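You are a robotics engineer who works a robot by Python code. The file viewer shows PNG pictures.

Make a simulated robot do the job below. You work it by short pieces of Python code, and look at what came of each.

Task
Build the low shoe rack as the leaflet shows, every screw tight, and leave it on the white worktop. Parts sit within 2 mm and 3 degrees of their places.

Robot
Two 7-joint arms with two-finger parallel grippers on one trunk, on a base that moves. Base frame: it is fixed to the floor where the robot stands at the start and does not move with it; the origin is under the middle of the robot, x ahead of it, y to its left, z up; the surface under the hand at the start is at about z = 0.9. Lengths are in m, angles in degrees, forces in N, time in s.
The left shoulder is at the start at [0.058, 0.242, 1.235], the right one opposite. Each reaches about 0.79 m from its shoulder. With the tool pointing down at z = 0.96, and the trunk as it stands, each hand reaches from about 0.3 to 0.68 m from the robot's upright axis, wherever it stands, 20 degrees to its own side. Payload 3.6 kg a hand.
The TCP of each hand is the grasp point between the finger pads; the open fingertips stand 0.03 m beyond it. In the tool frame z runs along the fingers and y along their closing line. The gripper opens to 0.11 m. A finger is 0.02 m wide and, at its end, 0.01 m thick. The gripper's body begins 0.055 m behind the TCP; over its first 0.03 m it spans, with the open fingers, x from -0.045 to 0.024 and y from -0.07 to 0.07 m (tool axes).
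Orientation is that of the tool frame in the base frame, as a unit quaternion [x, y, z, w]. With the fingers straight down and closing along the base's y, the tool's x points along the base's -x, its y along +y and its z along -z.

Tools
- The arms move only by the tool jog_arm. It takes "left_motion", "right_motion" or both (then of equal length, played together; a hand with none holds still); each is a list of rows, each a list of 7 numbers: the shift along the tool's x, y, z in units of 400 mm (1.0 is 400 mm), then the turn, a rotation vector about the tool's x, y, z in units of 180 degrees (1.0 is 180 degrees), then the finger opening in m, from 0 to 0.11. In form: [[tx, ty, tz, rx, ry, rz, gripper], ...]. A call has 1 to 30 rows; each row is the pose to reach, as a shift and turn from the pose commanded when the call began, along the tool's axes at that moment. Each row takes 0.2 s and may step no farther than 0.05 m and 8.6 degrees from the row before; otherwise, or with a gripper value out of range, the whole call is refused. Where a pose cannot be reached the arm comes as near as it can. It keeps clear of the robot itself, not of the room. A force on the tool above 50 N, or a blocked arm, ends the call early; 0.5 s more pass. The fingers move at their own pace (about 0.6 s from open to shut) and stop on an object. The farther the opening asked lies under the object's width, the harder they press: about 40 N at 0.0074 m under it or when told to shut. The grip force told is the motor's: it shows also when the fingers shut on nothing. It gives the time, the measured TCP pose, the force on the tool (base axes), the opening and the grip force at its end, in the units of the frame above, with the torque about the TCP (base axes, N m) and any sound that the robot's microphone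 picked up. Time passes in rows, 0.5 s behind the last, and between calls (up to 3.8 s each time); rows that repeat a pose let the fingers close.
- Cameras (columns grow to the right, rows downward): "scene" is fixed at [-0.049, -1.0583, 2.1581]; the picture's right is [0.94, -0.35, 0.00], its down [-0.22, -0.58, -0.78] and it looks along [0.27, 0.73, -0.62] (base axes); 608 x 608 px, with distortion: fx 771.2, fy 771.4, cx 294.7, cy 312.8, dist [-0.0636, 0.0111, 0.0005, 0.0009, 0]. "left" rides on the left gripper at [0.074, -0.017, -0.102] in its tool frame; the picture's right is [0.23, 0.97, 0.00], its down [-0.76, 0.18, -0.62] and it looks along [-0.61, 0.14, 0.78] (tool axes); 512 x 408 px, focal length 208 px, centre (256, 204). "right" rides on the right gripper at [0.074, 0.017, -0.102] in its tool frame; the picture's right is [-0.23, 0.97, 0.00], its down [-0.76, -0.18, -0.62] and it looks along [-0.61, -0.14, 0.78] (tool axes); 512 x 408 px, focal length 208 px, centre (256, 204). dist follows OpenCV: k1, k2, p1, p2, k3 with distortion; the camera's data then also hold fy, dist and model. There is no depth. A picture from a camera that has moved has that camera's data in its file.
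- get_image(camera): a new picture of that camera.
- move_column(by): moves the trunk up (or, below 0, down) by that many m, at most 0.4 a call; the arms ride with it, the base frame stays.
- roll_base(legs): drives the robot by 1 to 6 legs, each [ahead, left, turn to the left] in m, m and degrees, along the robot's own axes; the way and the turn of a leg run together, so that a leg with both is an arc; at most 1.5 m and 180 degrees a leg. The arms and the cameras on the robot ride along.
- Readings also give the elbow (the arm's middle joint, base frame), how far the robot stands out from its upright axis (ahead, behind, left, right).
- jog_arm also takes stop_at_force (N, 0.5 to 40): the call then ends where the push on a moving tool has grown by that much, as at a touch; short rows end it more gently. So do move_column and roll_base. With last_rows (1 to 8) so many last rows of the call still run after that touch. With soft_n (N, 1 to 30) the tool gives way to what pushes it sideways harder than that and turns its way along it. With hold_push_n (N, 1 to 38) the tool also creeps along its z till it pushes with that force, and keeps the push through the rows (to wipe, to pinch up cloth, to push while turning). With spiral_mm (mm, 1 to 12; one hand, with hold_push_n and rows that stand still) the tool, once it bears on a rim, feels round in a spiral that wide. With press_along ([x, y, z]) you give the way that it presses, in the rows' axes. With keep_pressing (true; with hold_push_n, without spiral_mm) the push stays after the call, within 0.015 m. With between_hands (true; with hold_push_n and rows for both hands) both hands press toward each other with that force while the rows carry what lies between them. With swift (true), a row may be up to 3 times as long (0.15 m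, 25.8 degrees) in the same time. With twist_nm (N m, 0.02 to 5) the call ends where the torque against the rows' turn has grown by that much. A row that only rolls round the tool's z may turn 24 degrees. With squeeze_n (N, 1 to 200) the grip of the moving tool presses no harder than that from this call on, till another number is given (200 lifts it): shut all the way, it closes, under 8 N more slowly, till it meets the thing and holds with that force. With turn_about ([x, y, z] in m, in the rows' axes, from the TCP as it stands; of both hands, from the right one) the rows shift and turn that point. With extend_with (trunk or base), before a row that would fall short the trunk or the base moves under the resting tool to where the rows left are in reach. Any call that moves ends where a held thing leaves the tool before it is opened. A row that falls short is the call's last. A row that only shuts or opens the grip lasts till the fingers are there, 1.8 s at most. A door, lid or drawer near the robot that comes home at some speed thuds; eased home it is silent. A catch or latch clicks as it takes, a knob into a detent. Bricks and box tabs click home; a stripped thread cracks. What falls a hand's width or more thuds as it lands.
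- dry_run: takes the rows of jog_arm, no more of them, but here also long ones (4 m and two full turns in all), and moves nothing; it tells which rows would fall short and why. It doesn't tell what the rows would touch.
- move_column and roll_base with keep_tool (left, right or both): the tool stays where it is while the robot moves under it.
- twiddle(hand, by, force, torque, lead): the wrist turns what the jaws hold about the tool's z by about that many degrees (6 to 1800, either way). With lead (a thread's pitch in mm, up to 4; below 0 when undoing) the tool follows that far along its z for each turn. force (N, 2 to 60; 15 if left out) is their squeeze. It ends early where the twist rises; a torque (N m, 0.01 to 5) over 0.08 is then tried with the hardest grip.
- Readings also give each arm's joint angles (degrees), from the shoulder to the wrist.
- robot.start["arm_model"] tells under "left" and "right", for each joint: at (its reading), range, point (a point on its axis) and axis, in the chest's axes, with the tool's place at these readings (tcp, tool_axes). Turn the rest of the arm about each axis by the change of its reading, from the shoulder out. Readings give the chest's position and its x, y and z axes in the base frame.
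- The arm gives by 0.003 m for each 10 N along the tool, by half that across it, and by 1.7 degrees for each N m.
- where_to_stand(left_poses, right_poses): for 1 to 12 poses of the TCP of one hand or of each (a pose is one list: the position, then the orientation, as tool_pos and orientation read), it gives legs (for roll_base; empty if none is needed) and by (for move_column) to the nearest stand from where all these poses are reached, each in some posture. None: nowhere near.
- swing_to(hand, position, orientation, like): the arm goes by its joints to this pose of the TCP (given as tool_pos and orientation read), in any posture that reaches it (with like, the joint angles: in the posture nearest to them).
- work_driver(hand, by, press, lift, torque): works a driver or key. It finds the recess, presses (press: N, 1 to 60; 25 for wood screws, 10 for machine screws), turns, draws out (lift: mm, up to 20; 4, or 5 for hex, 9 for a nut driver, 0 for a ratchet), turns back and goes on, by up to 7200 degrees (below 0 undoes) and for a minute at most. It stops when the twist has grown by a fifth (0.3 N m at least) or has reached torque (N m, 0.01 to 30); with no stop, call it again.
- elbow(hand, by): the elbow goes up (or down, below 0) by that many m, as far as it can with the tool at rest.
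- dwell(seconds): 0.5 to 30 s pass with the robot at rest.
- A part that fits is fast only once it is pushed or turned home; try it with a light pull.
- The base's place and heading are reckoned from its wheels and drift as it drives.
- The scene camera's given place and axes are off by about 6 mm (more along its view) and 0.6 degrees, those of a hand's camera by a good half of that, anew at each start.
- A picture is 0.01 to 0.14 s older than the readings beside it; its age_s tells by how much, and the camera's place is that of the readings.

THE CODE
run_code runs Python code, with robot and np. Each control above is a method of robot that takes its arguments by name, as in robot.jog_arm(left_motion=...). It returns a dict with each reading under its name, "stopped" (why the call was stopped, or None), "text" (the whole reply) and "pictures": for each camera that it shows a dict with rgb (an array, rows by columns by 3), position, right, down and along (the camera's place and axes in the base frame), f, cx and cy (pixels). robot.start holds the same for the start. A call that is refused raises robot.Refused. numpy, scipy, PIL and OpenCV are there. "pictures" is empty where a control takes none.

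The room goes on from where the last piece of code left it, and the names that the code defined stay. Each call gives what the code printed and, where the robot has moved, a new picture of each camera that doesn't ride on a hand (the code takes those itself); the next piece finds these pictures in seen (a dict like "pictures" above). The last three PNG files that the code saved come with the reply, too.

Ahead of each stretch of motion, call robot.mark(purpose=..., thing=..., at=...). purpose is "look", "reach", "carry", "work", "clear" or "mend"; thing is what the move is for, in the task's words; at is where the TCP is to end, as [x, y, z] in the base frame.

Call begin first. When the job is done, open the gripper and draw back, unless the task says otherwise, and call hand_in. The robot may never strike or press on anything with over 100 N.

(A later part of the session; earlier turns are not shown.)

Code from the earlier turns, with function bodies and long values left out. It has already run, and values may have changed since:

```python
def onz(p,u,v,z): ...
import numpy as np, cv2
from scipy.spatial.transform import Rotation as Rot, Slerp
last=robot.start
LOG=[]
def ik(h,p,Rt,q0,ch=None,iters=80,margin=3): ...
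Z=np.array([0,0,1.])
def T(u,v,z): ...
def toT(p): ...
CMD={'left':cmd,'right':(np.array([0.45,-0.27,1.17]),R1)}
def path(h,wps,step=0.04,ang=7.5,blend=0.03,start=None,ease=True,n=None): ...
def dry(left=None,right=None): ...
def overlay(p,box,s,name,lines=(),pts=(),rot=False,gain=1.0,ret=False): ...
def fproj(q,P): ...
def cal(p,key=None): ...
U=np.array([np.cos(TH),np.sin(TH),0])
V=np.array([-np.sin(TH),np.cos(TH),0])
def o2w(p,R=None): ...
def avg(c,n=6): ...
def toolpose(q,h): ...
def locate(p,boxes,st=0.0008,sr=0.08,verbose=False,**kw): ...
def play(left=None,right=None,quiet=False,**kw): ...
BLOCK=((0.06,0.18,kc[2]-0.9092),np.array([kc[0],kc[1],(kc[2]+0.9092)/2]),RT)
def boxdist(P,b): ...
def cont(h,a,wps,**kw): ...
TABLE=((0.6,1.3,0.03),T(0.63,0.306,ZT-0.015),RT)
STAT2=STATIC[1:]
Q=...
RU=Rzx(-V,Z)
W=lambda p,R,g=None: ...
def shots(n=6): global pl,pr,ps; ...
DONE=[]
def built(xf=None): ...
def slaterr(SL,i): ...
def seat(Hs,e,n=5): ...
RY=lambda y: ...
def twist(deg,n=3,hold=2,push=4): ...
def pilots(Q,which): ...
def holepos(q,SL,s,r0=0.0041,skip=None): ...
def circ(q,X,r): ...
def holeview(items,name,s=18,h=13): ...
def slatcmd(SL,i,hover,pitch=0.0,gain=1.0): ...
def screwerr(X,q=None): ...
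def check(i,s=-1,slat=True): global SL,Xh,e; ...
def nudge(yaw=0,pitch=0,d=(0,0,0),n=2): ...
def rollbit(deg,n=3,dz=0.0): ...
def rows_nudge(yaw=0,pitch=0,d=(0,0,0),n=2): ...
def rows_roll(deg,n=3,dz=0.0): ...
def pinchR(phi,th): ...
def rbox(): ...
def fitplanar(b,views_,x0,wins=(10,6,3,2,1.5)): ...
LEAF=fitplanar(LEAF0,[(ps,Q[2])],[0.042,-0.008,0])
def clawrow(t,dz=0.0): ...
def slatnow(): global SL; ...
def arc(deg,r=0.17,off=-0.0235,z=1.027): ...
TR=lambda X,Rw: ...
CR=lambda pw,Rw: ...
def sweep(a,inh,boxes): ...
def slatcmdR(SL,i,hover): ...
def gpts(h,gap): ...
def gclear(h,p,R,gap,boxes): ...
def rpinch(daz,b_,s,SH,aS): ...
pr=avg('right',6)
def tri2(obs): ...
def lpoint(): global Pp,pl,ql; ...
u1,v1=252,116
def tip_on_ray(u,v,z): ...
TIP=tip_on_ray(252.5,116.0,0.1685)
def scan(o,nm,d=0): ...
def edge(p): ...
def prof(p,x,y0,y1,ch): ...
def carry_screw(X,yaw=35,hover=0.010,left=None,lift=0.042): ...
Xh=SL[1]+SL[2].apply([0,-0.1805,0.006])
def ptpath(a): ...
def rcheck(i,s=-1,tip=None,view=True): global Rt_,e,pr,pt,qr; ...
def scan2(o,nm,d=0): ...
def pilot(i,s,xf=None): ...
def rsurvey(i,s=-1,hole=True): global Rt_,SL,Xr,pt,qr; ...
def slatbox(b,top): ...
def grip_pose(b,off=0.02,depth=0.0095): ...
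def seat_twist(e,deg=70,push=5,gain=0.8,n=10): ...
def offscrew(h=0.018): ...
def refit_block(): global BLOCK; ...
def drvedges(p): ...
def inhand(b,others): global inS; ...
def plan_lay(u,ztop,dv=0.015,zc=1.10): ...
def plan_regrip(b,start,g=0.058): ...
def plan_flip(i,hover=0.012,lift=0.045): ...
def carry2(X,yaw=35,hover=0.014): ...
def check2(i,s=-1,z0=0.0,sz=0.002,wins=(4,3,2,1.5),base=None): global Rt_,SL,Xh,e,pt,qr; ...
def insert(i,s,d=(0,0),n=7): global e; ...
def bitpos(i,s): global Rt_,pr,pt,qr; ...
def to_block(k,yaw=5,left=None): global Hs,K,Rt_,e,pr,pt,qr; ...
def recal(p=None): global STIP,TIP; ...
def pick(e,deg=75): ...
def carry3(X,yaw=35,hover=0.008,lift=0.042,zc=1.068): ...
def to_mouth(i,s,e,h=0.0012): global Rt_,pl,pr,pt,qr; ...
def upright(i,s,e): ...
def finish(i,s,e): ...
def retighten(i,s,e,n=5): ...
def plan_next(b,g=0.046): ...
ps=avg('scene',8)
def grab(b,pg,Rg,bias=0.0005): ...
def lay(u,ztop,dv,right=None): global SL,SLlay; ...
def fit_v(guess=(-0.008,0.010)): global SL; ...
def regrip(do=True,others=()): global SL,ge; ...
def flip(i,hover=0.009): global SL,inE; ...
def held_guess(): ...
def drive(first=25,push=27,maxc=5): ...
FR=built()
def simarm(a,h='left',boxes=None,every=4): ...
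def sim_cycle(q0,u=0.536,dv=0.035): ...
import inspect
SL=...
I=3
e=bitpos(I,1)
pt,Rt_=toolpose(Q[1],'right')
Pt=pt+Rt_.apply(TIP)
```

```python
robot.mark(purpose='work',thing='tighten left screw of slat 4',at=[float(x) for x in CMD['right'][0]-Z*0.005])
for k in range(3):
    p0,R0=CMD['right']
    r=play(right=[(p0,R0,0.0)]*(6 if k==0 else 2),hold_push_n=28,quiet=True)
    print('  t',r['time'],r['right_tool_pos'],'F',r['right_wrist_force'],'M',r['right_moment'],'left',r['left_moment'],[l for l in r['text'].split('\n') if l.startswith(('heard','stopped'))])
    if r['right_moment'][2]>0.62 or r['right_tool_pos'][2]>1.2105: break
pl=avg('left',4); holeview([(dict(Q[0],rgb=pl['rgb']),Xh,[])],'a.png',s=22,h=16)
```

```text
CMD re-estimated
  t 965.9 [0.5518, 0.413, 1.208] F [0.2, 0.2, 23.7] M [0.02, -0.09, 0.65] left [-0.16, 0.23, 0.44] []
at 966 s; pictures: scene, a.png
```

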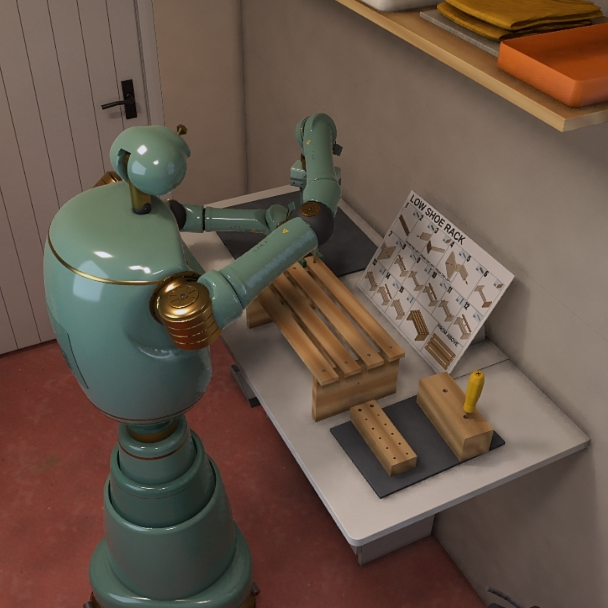

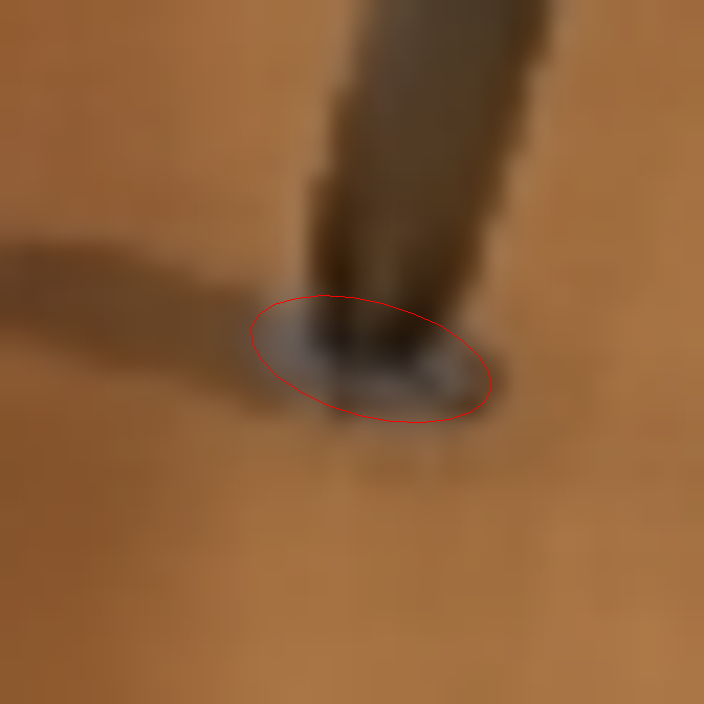

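```python
import linecache
fn=inspect.getsourcefile(retighten) or retighten.__code__.co_filename; print(fn)
keys=[k for k in linecache.cache if k[:5]==fn[:5]]; print(len(keys))
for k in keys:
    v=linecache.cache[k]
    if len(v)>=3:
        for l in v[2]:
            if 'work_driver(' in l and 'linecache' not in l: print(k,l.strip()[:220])
```

```text
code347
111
at 966 s; pictures: none, as the robot has not moved
```

```python
print(sorted(keys)[:3],sorted(keys)[-3:])
for x in LOG:
    if 'time' in x and (196<x['time']<243 or 395<x['time']<432):
        print(x['time'],x.get('right_tool_pos'),x.get('right_wrist_force'),x.get('right_moment'),'L',x.get('left_tool_pos'),x.get('left_wrist_force'),x.get('left_moment'),str(x['stopped'])[:50])
```

```text
['code3', 'code30', 'code300'] ['code397', 'code398', 'code399']
226.5 [0.4754, 0.238, 1.4329] [-0.2, 1.7, -3.1] [0.12, 0.02, 0.01] L [0.4524, 0.2566, 1.1591] [-0.3, -1.3, 2.0] [-0.11, -0.16, -0.06] the bit climbs out: the screw is home, or wants a 
228.7 [0.5551, 0.0989, 1.305] [-0.7, 0.0, -3.2] [-0.01, 0.0, 0.02] L [0.4527, 0.2566, 1.159] [0.5, -0.3, 2.5] [0.04, 0.05, -0.03] None
230.8 [0.6823, -0.0332, 1.1636] [0.3, -1.2, -1.9] [0.02, -0.02, 0.01] L [0.4525, 0.2566, 1.159] [0.0, 0.9, 2.4] [0.04, 0.08, -0.01] None
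232.0 [0.6815, -0.0339, 1.0904] [1.2, 2.0, -3.3] [0.22, -0.12, -0.04] L [0.4526, 0.2567, 1.159] [-0.6, -0.2, 2.6] [0.03, 0.01, 0.04] None
233.3 [0.6823, -0.033, 1.0853] [0.4, 0.5, -3.2] [0.11, 0.03, -0.03] L [0.4525, 0.2566, 1.159] [0.3, 0.2, 2.8] [0.07, 0.04, -0.02] stopped in row 4 (right hand): the force on the to
238.9 [0.5137, -0.0195, 1.0099] [0.2, -0.5, -0.2] [-0.02, 0.02, -0.01] L [0.4479, 0.2563, 1.0172] [0.5, -0.7, -4.5] [0.06, 0.05, 0.0] None
240.3 [0.5132, -0.021, 0.9818] [1.2, -0.5, 1.0] [-0.02, -0.06, -0.01] L [0.4488, 0.2559, 1.003] [0.0, 0.4, -0.4] [-0.01, 0.25, -0.09] None
421.1 [0.4513, 0.2499, 1.4451] [-0.8, -0.7, -3.1] [0.01, -0.02, 0.01] L [0.4531, 0.2506, 1.0723] [-0.4, -0.4, -0.4] [0.02, -0.01, -0.05] the driver has come to a stand: the screw is home,
423.2 [0.4862, 0.0935, 1.3325] [-0.4, -0.6, -2.3] [0.0, -0.02, 0.02] L [0.4534, 0.2507, 1.0723] [0.5, 0.0, 0.3] [-0.04, 0.0, -0.01] None
428.7 [0.5067, -0.1126, 1.2513] [-0.5, -0.6, -3.0] [-0.02, 0.04, -0.02] L [0.4898, 0.1938, 1.0978] [0.9, -0.1, -7.5] [0.13, 0.04, 0.0] None
430.2 [0.5007, -0.069, 1.2517] [0.4, -0.4, -3.3] [-0.01, 0.03, 0.0] L [0.4844, 0.2371, 1.0977] [0.5, -0.1, -6.4] [0.15, 0.03, 0.01] None
at 966 s; pictures: none, as the robot has not moved
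```

```python
shots(8)
overlay(ps,(330,170,540,400),5,'a.png',gain=1.2) if False else None
from PIL import Image
im=Image.fromarray(np.clip(ps['rgb'],0,255).astype('uint8')); im.crop((330,170,540,400)).resize((1050,1150),Image.BICUBIC).save('a.png')
im=Image.fromarray(np.clip(pl['rgb']*1.2,0,255).astype('uint8')); im.crop((0,0,300,260)).resize((1200,1040),Image.BICUBIC).save('b.png')
im=Image.fromarray(np.clip(pr['rgb']*1.0,0,255).astype('uint8')); im.resize((1280,1020),Image.BICUBIC).save('c.png')
print(toT(o2w(np.array(last['chest position']))), last['stands out'], last['robot x, y, heading'])
```

```text
[0.1338 0.2672 1.262 ] [0.582, 0.287, 0.489, 0.303] [0.075, 0.274, 7.3]
at 966 s; pictures: a.png, b.png, c.png
```

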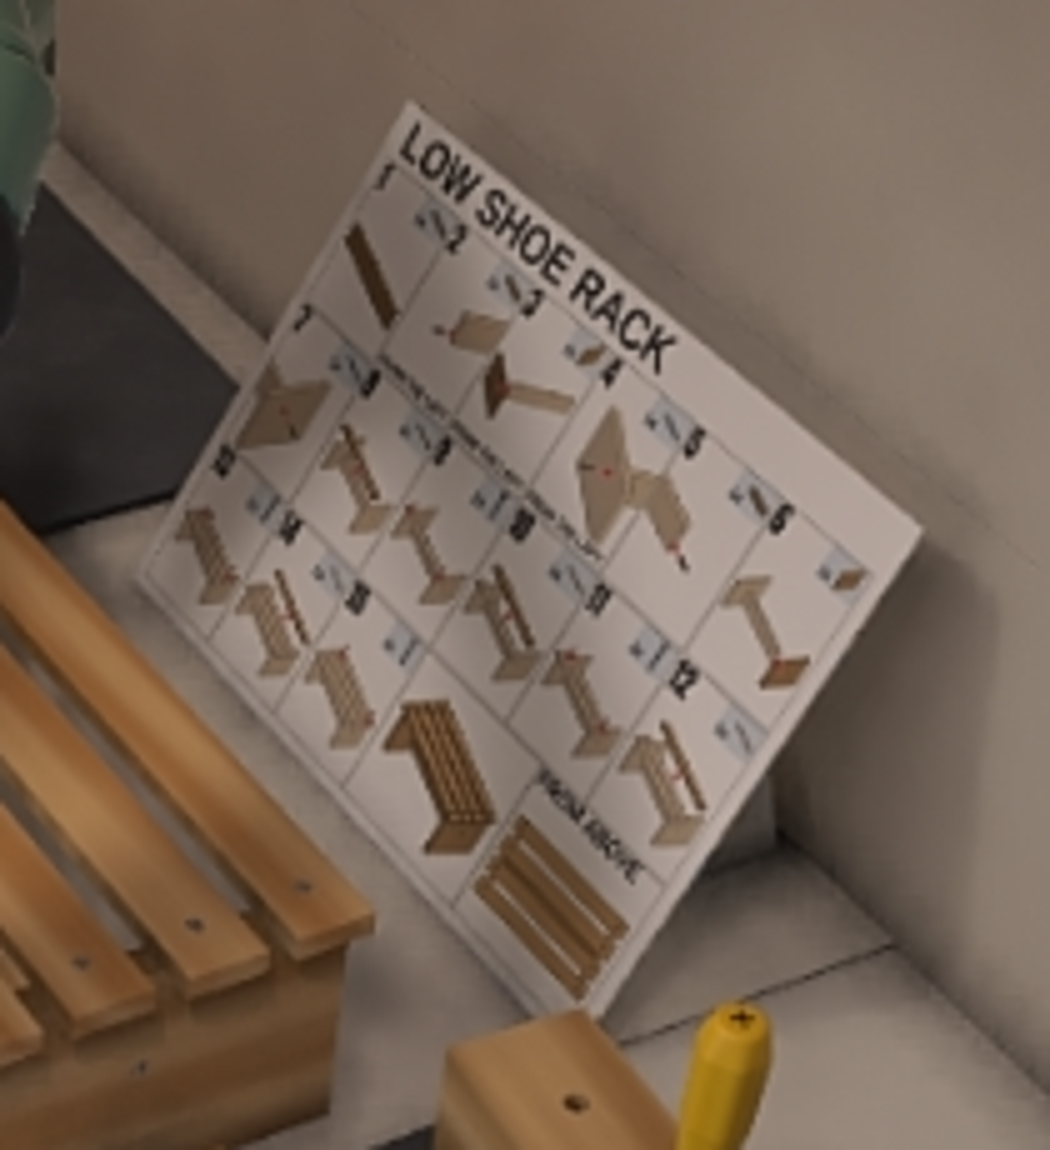

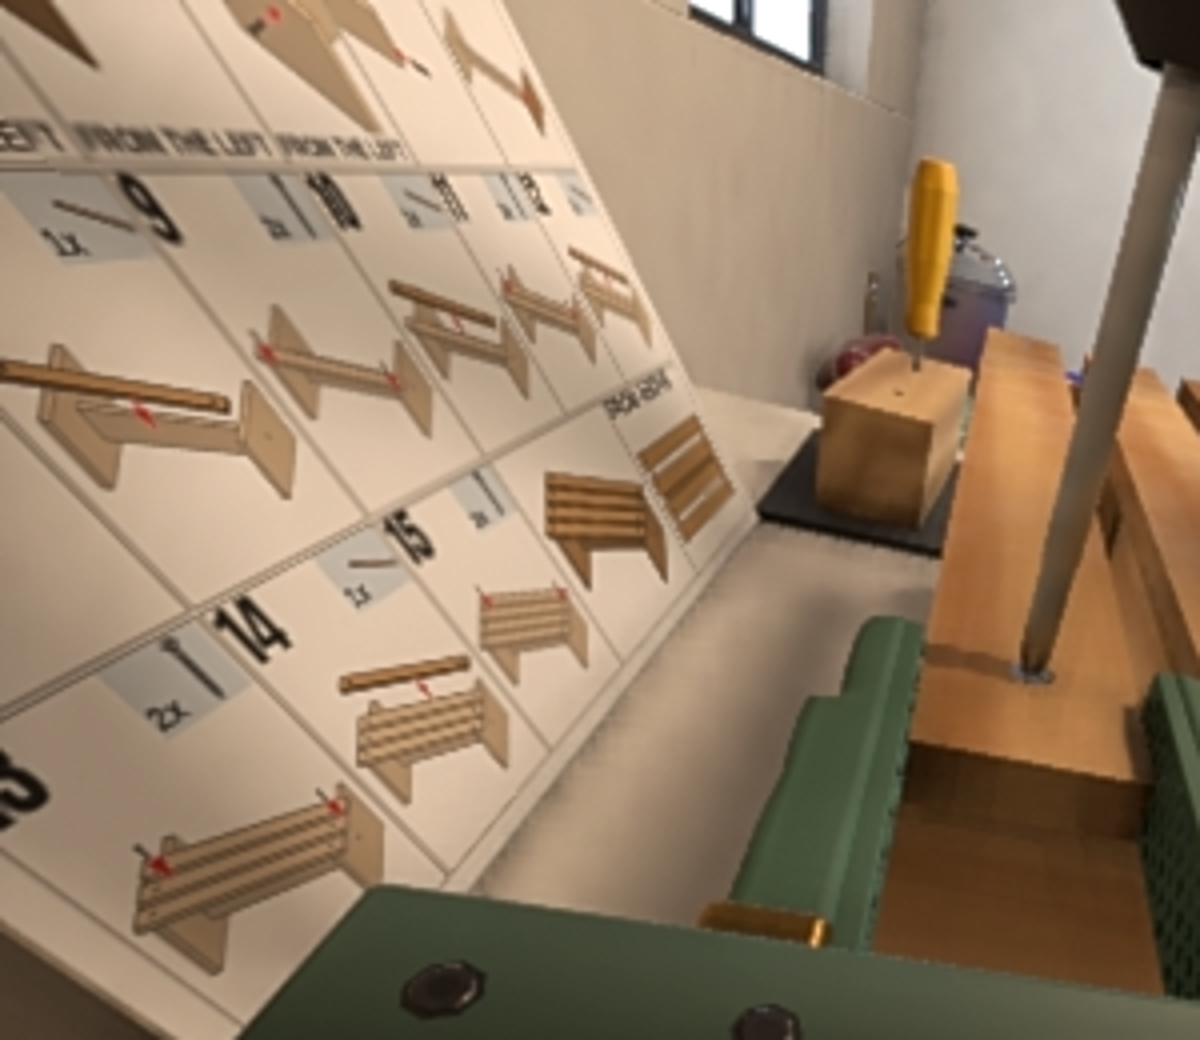

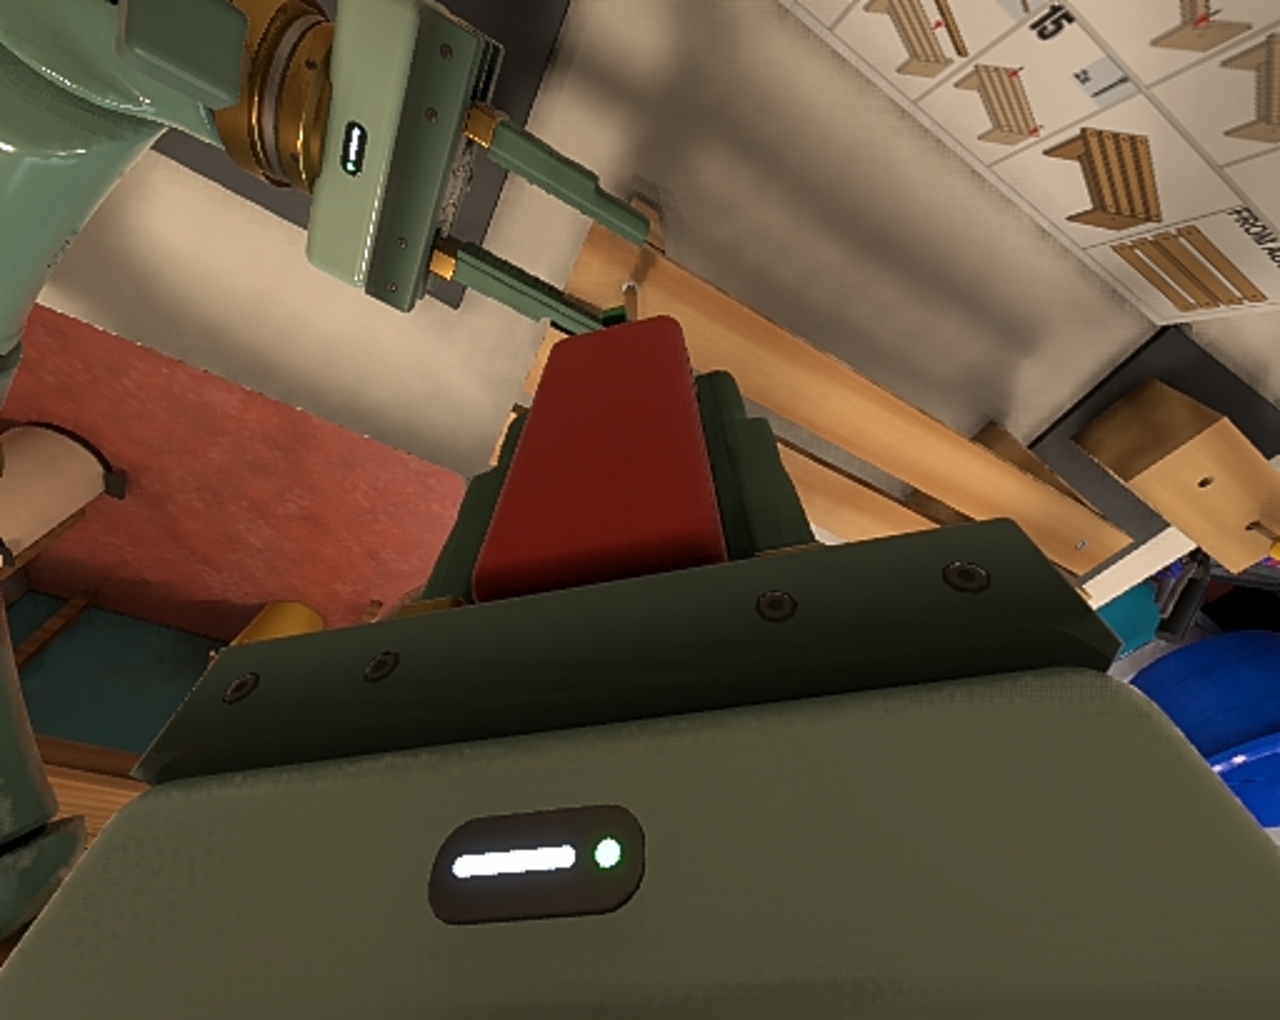

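```python
Rl=LEAF[2]; nL=-Rl.apply([1,0,0]); sL=Rl.apply([0,0,1]); vL=Rl.apply([0,1,0]); print(toT(nL),toT(sL),toT(vL))
zt=-vL; xt=sL; yt=np.cross(zt,xt); RG=Rot.from_matrix(np.c_[xt,yt,zt]); print(np.degrees((RG*RU.inv()).as_rotvec()))
for sp in (0.09,0.12):
    G=LEAF[1]+sL*(sp-0.15)+vL*(0.21+0.005); print(toT(G))
    p,R,g=W(G,RG,0.03); q=np.array(last['left_joint angles'])
    pc,Rc=CMD['left']
    a=path('left',[(pc+V*0.05,Rc,0.045),W(G+V*0.06,RG,0.03),(p,R,g)],step=0.03,blend=0.02)
    for p_,R_,g_ in a: q,e_=ik('left',p_,R_,q)
    print(q.round(),e_)
    r=robot.where_to_stand(left_poses=[list(map(float,np.r_[p,R.as_quat()]))]); print(r['text'])
dry(left=a)
```

```text
[-0.866   0.0041  0.5   ] [ 0.5    -0.0024  0.866 ] [0.0048 1.     0.    ]
[-3.4812 29.7974 -0.2666]
[0.7787 0.3657 0.9866]
[  68.   14.  -66.   22.  -50.   90. -105.] 0.06959577577529075
legs: []
by: -0.3
[0.7937 0.3656 1.0126]
[  70.   14.  -66.   22.  -50.   89. -103.] 0.07286823085500947
legs: [[0.075, 0.075, 0.0], [0.0, 0.0, -60.0]]
by: 0.0
left hand would fall short: row 7, 8, 9, 10, 11, 12 (row 7: the arm is stretched; short by 0.029 m and 4.0 degrees; the last pose is in reach with the trunk moved by -0.25 m; with extend_with the robot looks for a place from which the rows are in reach)
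at 966 s; pictures: scene
```

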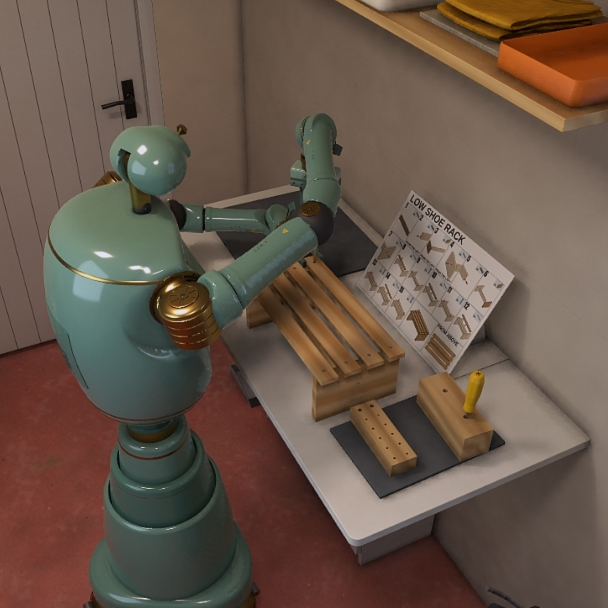

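```python
bx,by,bh=last['robot x, y, heading']; BC=np.array([bx,by,0])
def pre(p,R,g,ang):  # pose (odometry frame) that becomes (p,R) after the base has turned by ang
    D=Rot.from_rotvec([0,0,-np.radians(ang)]); return (BC+D.apply(p-BC),D*R,g)
G=LEAF[1]+sL*(0.09-0.15)+vL*(0.21+0.005)
for ang in (-22,-26,-30):
    pc,Rc=CMD['left']
    wps=[(pc+V*0.05,Rc,0.045),pre(*W(G+V*0.085-U*0.01+Z*0.01,RG,0.04),ang),pre(*W(G,RG,0.04),ang),pre(*W(G-U*0.044+V*0.018,RG,0.04),ang)]
    a=path('left',wps,step=0.03,blend=0.0); q=np.array(last['left_joint angles']); em=0; qq=[]
    for p_,R_,g_ in a: q,e_=ik('left',p_,R_,q); em=max(em,e_); qq.append(q)
    print(ang,toT(o2w(wps[1][0])),len(a),em); print(np.array(qq)[::3].round()); dry(left=a)
```

```text
-22 [0.6509 0.6867 0.9966] 16 0.010956619590057193
[[  44.   38.  -47.   78.  -59.   77. -115.]
 [  43.   44.  -45.   69.  -55.   87. -119.]
 [  45.   46.  -45.   54.  -54.   97. -118.]
 [  58.   40.  -53.   19.  -63.  120. -127.]
 [  61.   33.  -54.   11.  -61.  115. -123.]
 [  45.   45.  -46.   45.  -51.   94. -108.]]
left hand would fall short: row 11, 12, 13 (row 11: the arm is stretched; short by 0.016 m and 2.0 degrees; another posture of the arm reaches the last pose; with extend_with the robot looks for a place from which the rows are in reach)
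-26 [0.6202 0.7239 0.9966] 18 0.028679495091360023
[[  44.   38.  -47.   78.  -59.   77. -115.]
 [  42.   45.  -44.   72.  -55.   85. -119.]
 [  40.   50.  -43.   63.  -52.   92. -118.]
 [  43.   51.  -44.   47.  -52.  102. -119.]
 [  57.   43.  -53.   11.  -64.  126. -129.]
 [  61.   33.  -53.    5.  -64.  121. -128.]]
every row is in reach
-30 [0.587  0.7589 0.9966] 19 0.00018612720501648086
[[  44.   38.  -47.   78.  -59.   77. -115.]
 [  40.   46.  -44.   74.  -54.   84. -119.]
 [  36.   52.  -40.   68.  -49.   89. -119.]
 [  35.   56.  -40.   57.  -48.   97. -119.]
 [  41.   55.  -43.   36.  -52.  111. -121.]
 [  45.   49.  -43.   33.  -53.  105. -115.]
 [  29.   57.  -36.   56.  -42.   89. -109.]]
every row is in reach
at 966 s; pictures: scene
```

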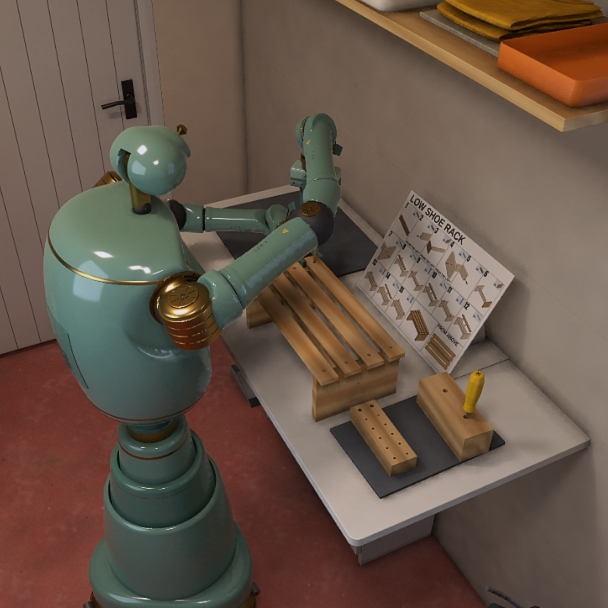

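```python
DONE.append(DONE[-1]*0 if isinstance(DONE[-1],np.ndarray) else DONE[-1]); print(DONE)
HOLE=T(0.662,-0.1327,0.981); Rw=RY(-8)
p0,R0=CMD['right']; pw,Rw0=o2w(p0,R0); tg=HOLE+Z*0.014-Rw.apply(TIP); zc=1.075+TIP[2]
aR=[(p0+Z*z,R0,0.0) for z in (0.006,0.014,0.026)]
aR=cont('right',aR,[W(pw*[1,1,0]+Z*zc-V*0.03,Rw0,0.0),W(T(0.635,-0.04,0)+Z*zc,RY(2),0.0),W(tg+Z*0.045,Rw,0.0),W(tg,Rw,0.0)],step=0.04,blend=0.02)
print(len(aR),'tip clearance',[round(min(boxdist((o2w(p)+o2w(p,R)[1].apply(TIP))[None],b).min() for b in FR+[SL,STAT2[3]]),3) for p,R,g in aR])
pc,Rc=CMD['left']; pcw,Rcw=o2w(pc,Rc)
aL=[(pc,Rc,0.0)]*3+[(pc,Rc,0.0445)]*2
aL=cont('left',aL,[W(pcw+V*0.045+Z*0.001,Rcw,0.0445),W(T(0.635,0.465,1.03),RG,0.04)],step=0.02,blend=0.008)
print(len(aL),np.min([gclear('left',*o2w(p,R),g,FR+[LEAF,TABLE]) for p,R,g in aL[4:]],0))
r=dry(left=aL,right=aR)
```

```text
[(0.0, -0.0003, 0.0), (-0.0002, 0.0003, 0.0), (-0.0002, -0.0003, 0.0), (-0.0002, -0.0003, 0.0)]
18 tip clearance [np.float64(-0.006), np.float64(0.002), np.float64(0.014), np.float64(0.025), np.float64(0.032), np.float64(0.032), np.float64(0.032), np.float64(0.032), np.float64(0.032), np.float64(0.033), np.float64(0.034), np.float64(0.036), np.float64(0.038), np.float64(0.04), np.float64(0.059), np.float64(0.062), np.float64(0.031), np.float64(0.014)]
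13 [ 0.058 -0.003  0.357  0.1    0.054  0.004  0.132  0.072]
every row is in reach
at 966 s; pictures: scene
```

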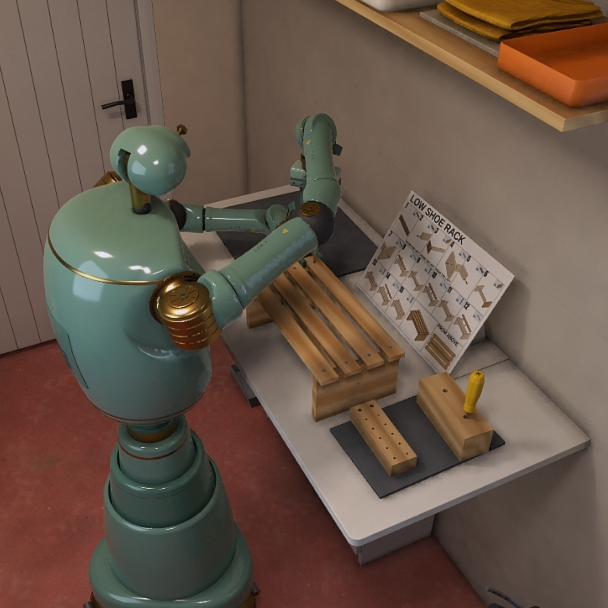

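```python
DONE[-1]=(-0.0003,0.0001,-0.003); FR=built()
aL=[(pc,Rc,0.0)]*3+[(pc+Z*0.001,Rc,0.0445),(pc+Z*0.003,Rc,0.0445)]
aL=cont('left',aL,[W(pcw+V*0.045+Z*0.005,Rcw,0.0445),W(T(0.635,0.465,1.03),RG,0.04)],step=0.018,blend=0.008)
robot.mark(purpose='carry',thing='electric driver back to its stand (left hand lets go of the rack)',at=[float(x) for x in aR[-1][0]])
play(left=aL,right=aR)
shots(8); qr=locate(pr,[STAT2[3],BLOCK],st=0.002); recal(); TIP[2]=0.1695; pt,Rt_=toolpose(qr,'right'); Pt=pt+Rt_.apply(TIP)
print(toT(Pt-HOLE)*1000, 'lean',np.round(toT(Rt_.apply([0,0,1]))[:2]*57.3,2))
holeview([(qr,HOLE,[Pt])],'a.png',s=22,h=18)
Image.fromarray(np.clip(pr['rgb'],0,255).astype('uint8')).resize((1280,1020),Image.BICUBIC).save('b.png')
Image.fromarray(np.clip(pl['rgb'],0,255).astype('uint8')).resize((1280,1020),Image.BICUBIC).save('c.png')
```

```text
t 970.0 stopped: None
  left [0.5792 0.5368 1.0285] [ 0.631 -0.317  0.39   0.591] F [-0.5, -1.2, 0.0] M [-0.01, -0.02, 0.0] gap 0.0399 0.1 q [52.5, 38.5, -52.1, 58.4, -57.8, 94.5, -99.0]
  right [ 0.6781 -0.0519  1.1628] [ 1.    -0.007 -0.001  0.002] F [-1.0, -0.9, -3.9] M [0.02, 0.01, 0.0] gap 0.0418 40.5 q [105.1, 48.6, -88.6, 65.3, -132.2, 125.8, -19.1]
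  | left joints allow a turn about the tool's z of: [70.0, -310.0]
  | right joints allow a turn about the tool's z of: [200.0, -160.0]
left cmd [0.5796 0.5354 1.03  ] meas-cmd [-0.4272  1.3714 -1.5   ] [-0.1444 -0.1122  0.1559]
right cmd [ 0.678  -0.0546  1.1645] meas-cmd [ 0.1153  2.6589 -1.7   ] [-0.228   0.1169  0.3339]
  pose fix [ 0.7974 -0.314   0.8099] [-0.0212  0.0178  0.0358]
  edge -3.31 TIP [0.0015 0.0006 0.1695]
[ 3.6252 -0.1479 13.7063] lean [-0.06 -0.17]
at 970 s; pictures: scene, a.png, b.png, c.png
```

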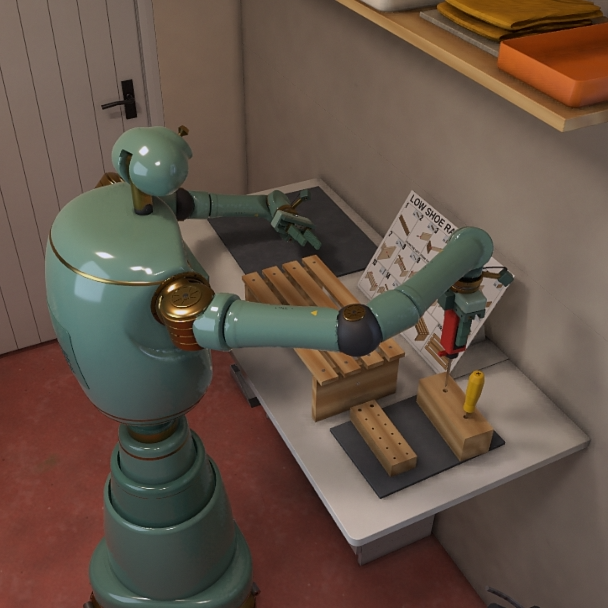

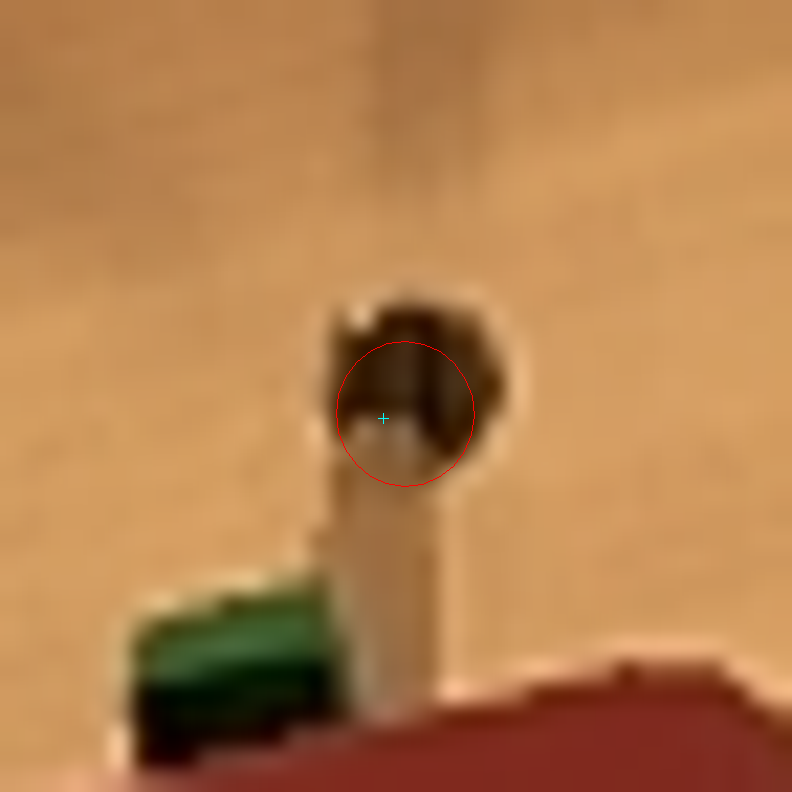

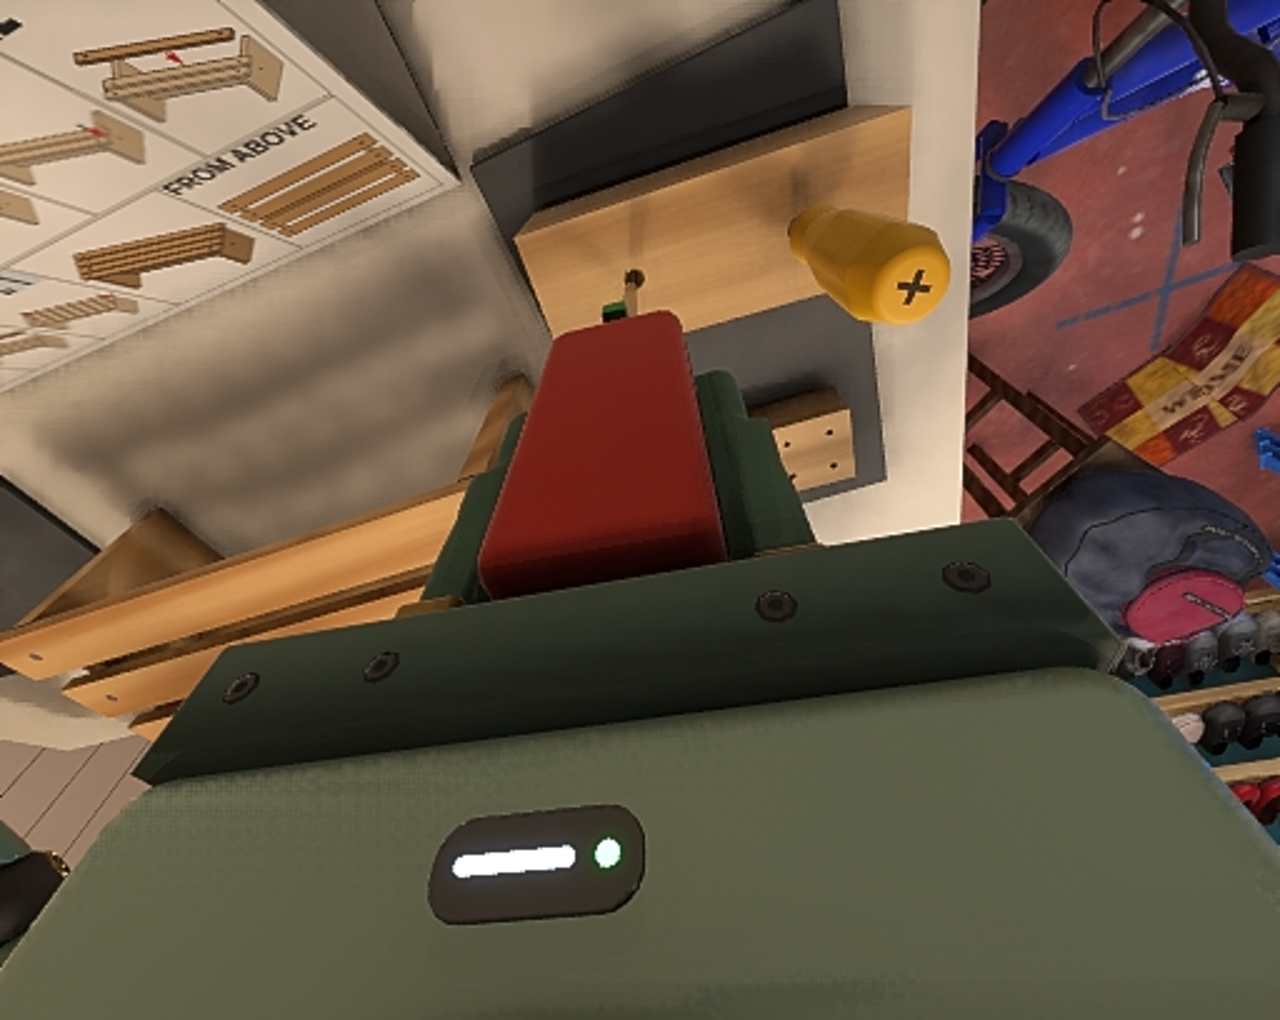

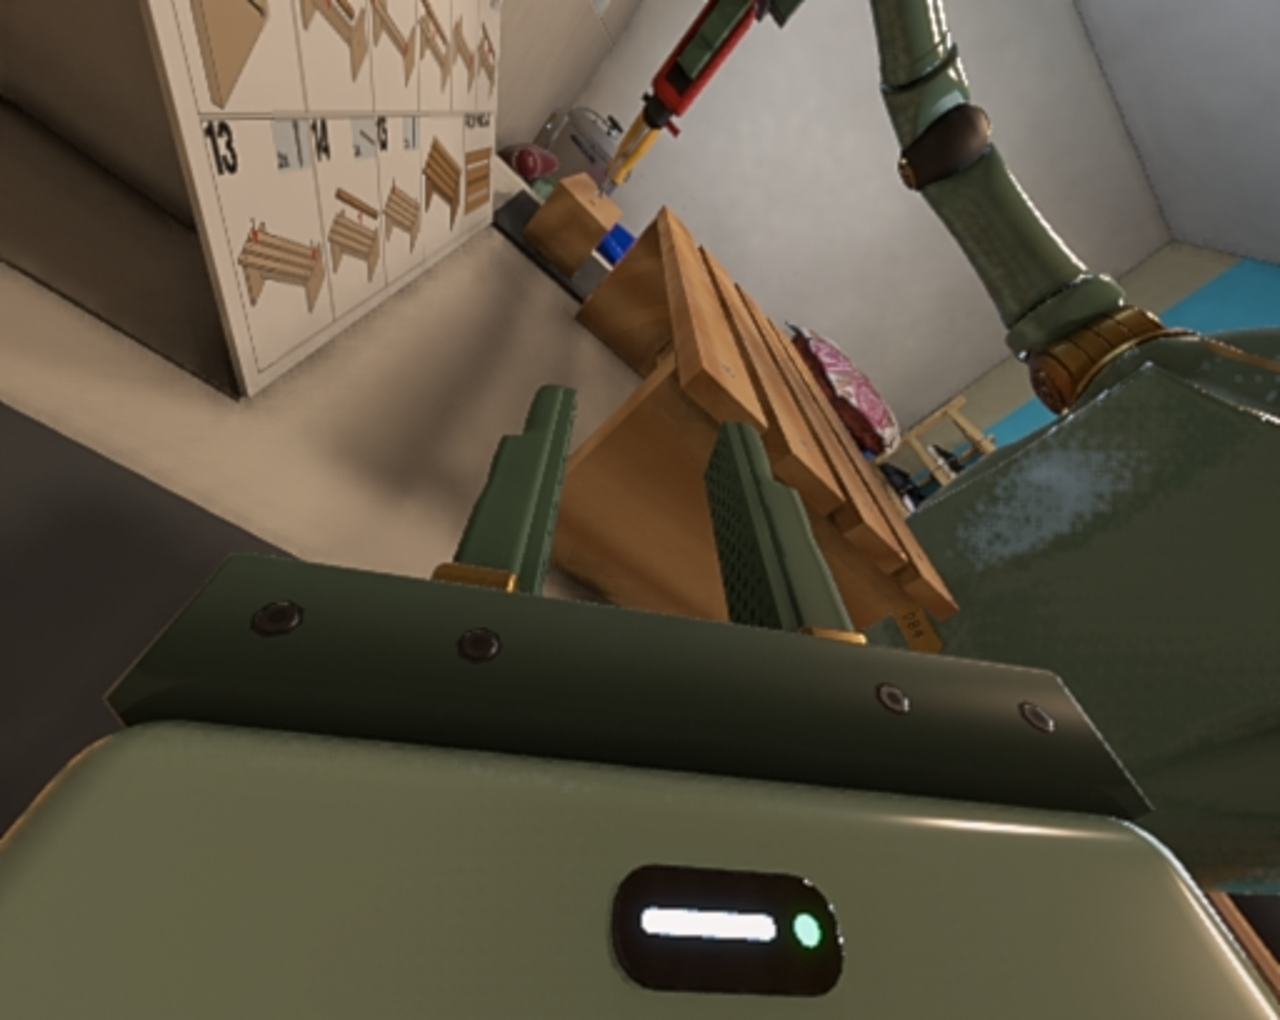

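```python
c=fproj(qr,HOLE[None])[0]; print(c, fproj(qr,Pt[None]), (u1,v1))
Hm=onz(qr,c[0]+(413-405.5)/22,c[1]+(387-413.5)/22,0.981) if len(inspect.signature(onz).parameters)==4 else onz(qr,(c[0]+(413-405.5)/22,c[1]+(387-413.5)/22),0.981)
print(toT(Hm), toT(Pt-Hm)*1000)
ql=locate(pl,FR+[STAT2[3]],st=0.002)
holeview([(qr,Hm,[Pt]),(ql,Hm,[Pt]),(cal(ps) if True else ps,Hm,[Pt])],'a.png',s=16,h=16)
```

```text
[253.4183 112.8421] [[252.45  113.021]] (252, 116)
[ 0.6632 -0.1337  0.981 ] [ 2.3951  0.8079 13.7063]
  pose fix [-0.0263 -2.3349  0.4005] [-0.0354  0.0628  0.0004]
at 970 s; pictures: a.png
```

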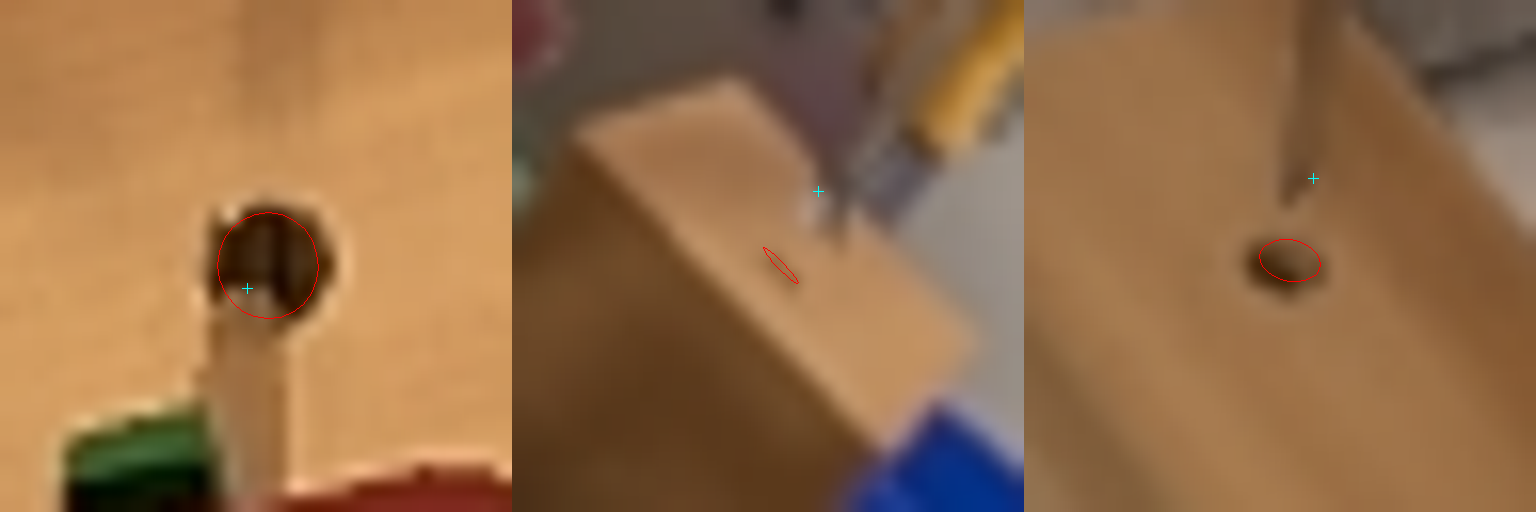

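```python
p0,R0=CMD['right']; d=T(-1.0,-1.0,0)*0.001
robot.mark(purpose='carry',thing='electric driver into its stand',at=[float(x) for x in p0+d-Z*0.079])
r=play(right=[(p0+d*min(1,t)-Z*z,R0,0.0) for t,z in ((0.7,0.005),(1,0.012),(1,0.024),(1,0.04),(1,0.056),(1,0.069))])
if abs(r['right_wrist_force'][2]+3.3)<3:
    p0,R0=CMD['right']; r=play(right=[(p0-Z*z,R0,0.0) for z in (0.004,0.008,0.012,0.016)],stop_at_force=3)
shots(4); Image.fromarray(np.clip(ps['rgb'],0,255).astype('uint8')).crop((380,280,540,480)).resize((800,1000),Image.BICUBIC).save('a.png')
```

```text
t 972.2 stopped: None
  right [ 0.6782 -0.0522  1.0929] [ 1.    -0.007  0.     0.007] F [0.1, -1.7, -3.9] M [-0.22, -0.09, 0.02] gap 0.0418 40.0 q [95.5, 50.2, -85.5, 68.8, -131.0, 116.4, -12.2]
  | right joints allow a turn about the tool's z of: [200.0, -160.0]
right cmd [ 0.6771 -0.0557  1.0955] meas-cmd [ 1.0899  3.4703 -2.6   ] [-0.8021  0.008   0.3339]
  CMD re-estimated
t 973.4 stopped: stopped in row 3 (right hand): the force on the tool changed by as much as was asked; the commanded pose now lies on the row's line, as far along as the tool got
  right [ 0.678  -0.0516  1.0882] [ 1.    -0.007  0.     0.007] F [0.7, -0.4, -3.1] M [-0.12, -0.03, 0.03] gap 0.0418 40.1 q [94.9, 50.3, -85.4, 68.9, -130.9, 115.7, -11.8]
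  | right joints allow a turn about the tool's z of: [200.0, -160.0]
  | stopped in row 3 (right hand): the force on the tool changed by as much as was asked; the commanded pose now lies on the row's line, as far along as the tool got
right cmd [ 0.6775 -0.0519  1.0894] meas-cmd [ 0.4953  0.3349 -1.1557] [-0.8021  0.008   0.3339]
at 973 s; pictures: scene, a.png
```

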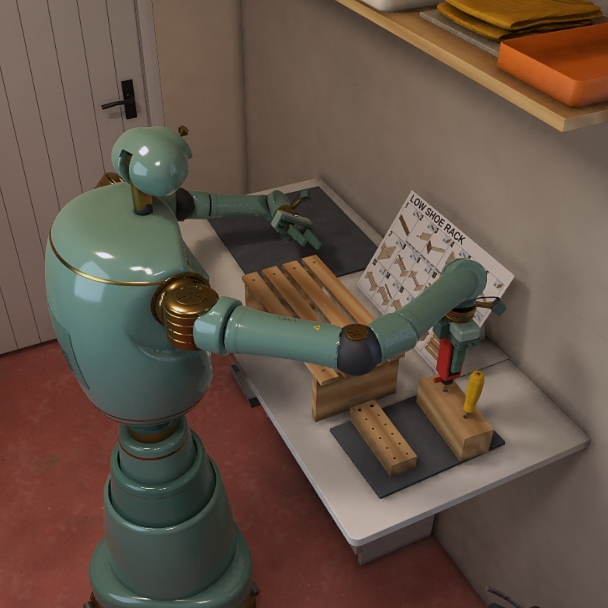

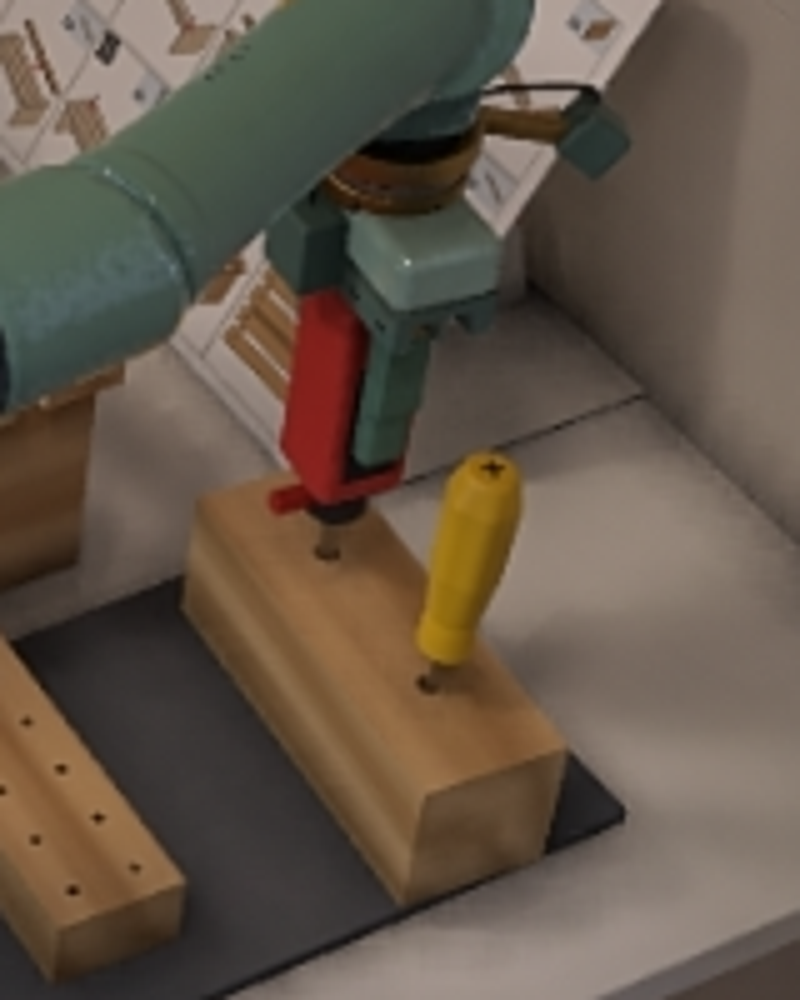

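```python
p0,R0=CMD['right']; r=play(right=[(p0-Z*z,R0,0.0) for z in (0.002,0.004,0.0055)],stop_at_force=3)
p0,R0=CMD['right']
robot.mark(purpose='clear',thing='electric driver',at=[float(x) for x in p0+Z*0.11])
r=play(right=[(p0,R0,0.064)]*3)
shots(4); Image.fromarray(np.clip(ps['rgb'],0,255).astype('uint8')).crop((380,280,540,480)).resize((800,1000),Image.BICUBIC).save('a.png')
Image.fromarray(np.clip(pr['rgb'],0,255).astype('uint8')).resize((1280,1020),Image.BICUBIC).save('b.png')
```

```text
CMD re-estimated
t 974.4 stopped: stopped in row 2 (right hand): the force on the tool changed by as much as was asked; the commanded pose now lies on the row's line, as far along as the tool got
  right [ 0.6785 -0.0521  1.0884] [ 1.    -0.007  0.     0.004] F [0.6, -0.3, -3.8] M [-0.07, 0.03, 0.0] gap 0.0418 39.7 q [94.9, 50.3, -85.4, 68.6, -130.7, 115.6, -12.1]
  | right joints allow a turn about the tool's z of: [200.0, -160.0]
  | stopped in row 2 (right hand): the force on the tool changed by as much as was asked; the commanded pose now lies on the row's line, as far along as the tool got
right cmd [ 0.6781 -0.0534  1.0892] meas-cmd [ 0.3615  1.3253 -0.7662] [-0.4583  0.0045  0.3339]
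t 975.5 stopped: None
  right [ 0.6786 -0.0532  1.0885] [ 1.    -0.007 -0.001  0.004] F [-0.1, -0.1, -0.3] M [0.01, 0.01, 0.03] gap 0.0638 0.0 q [94.9, 50.3, -85.4, 68.4, -130.7, 115.6, -12.2]
  | right joints allow a turn about the tool's z of: [200.0, -160.0]
right cmd [ 0.6781 -0.0534  1.0892] meas-cmd [ 0.4615  0.2253 -0.6662] [-0.4572  0.1191  0.3339]
at 975 s; pictures: scene, a.png, b.png
```

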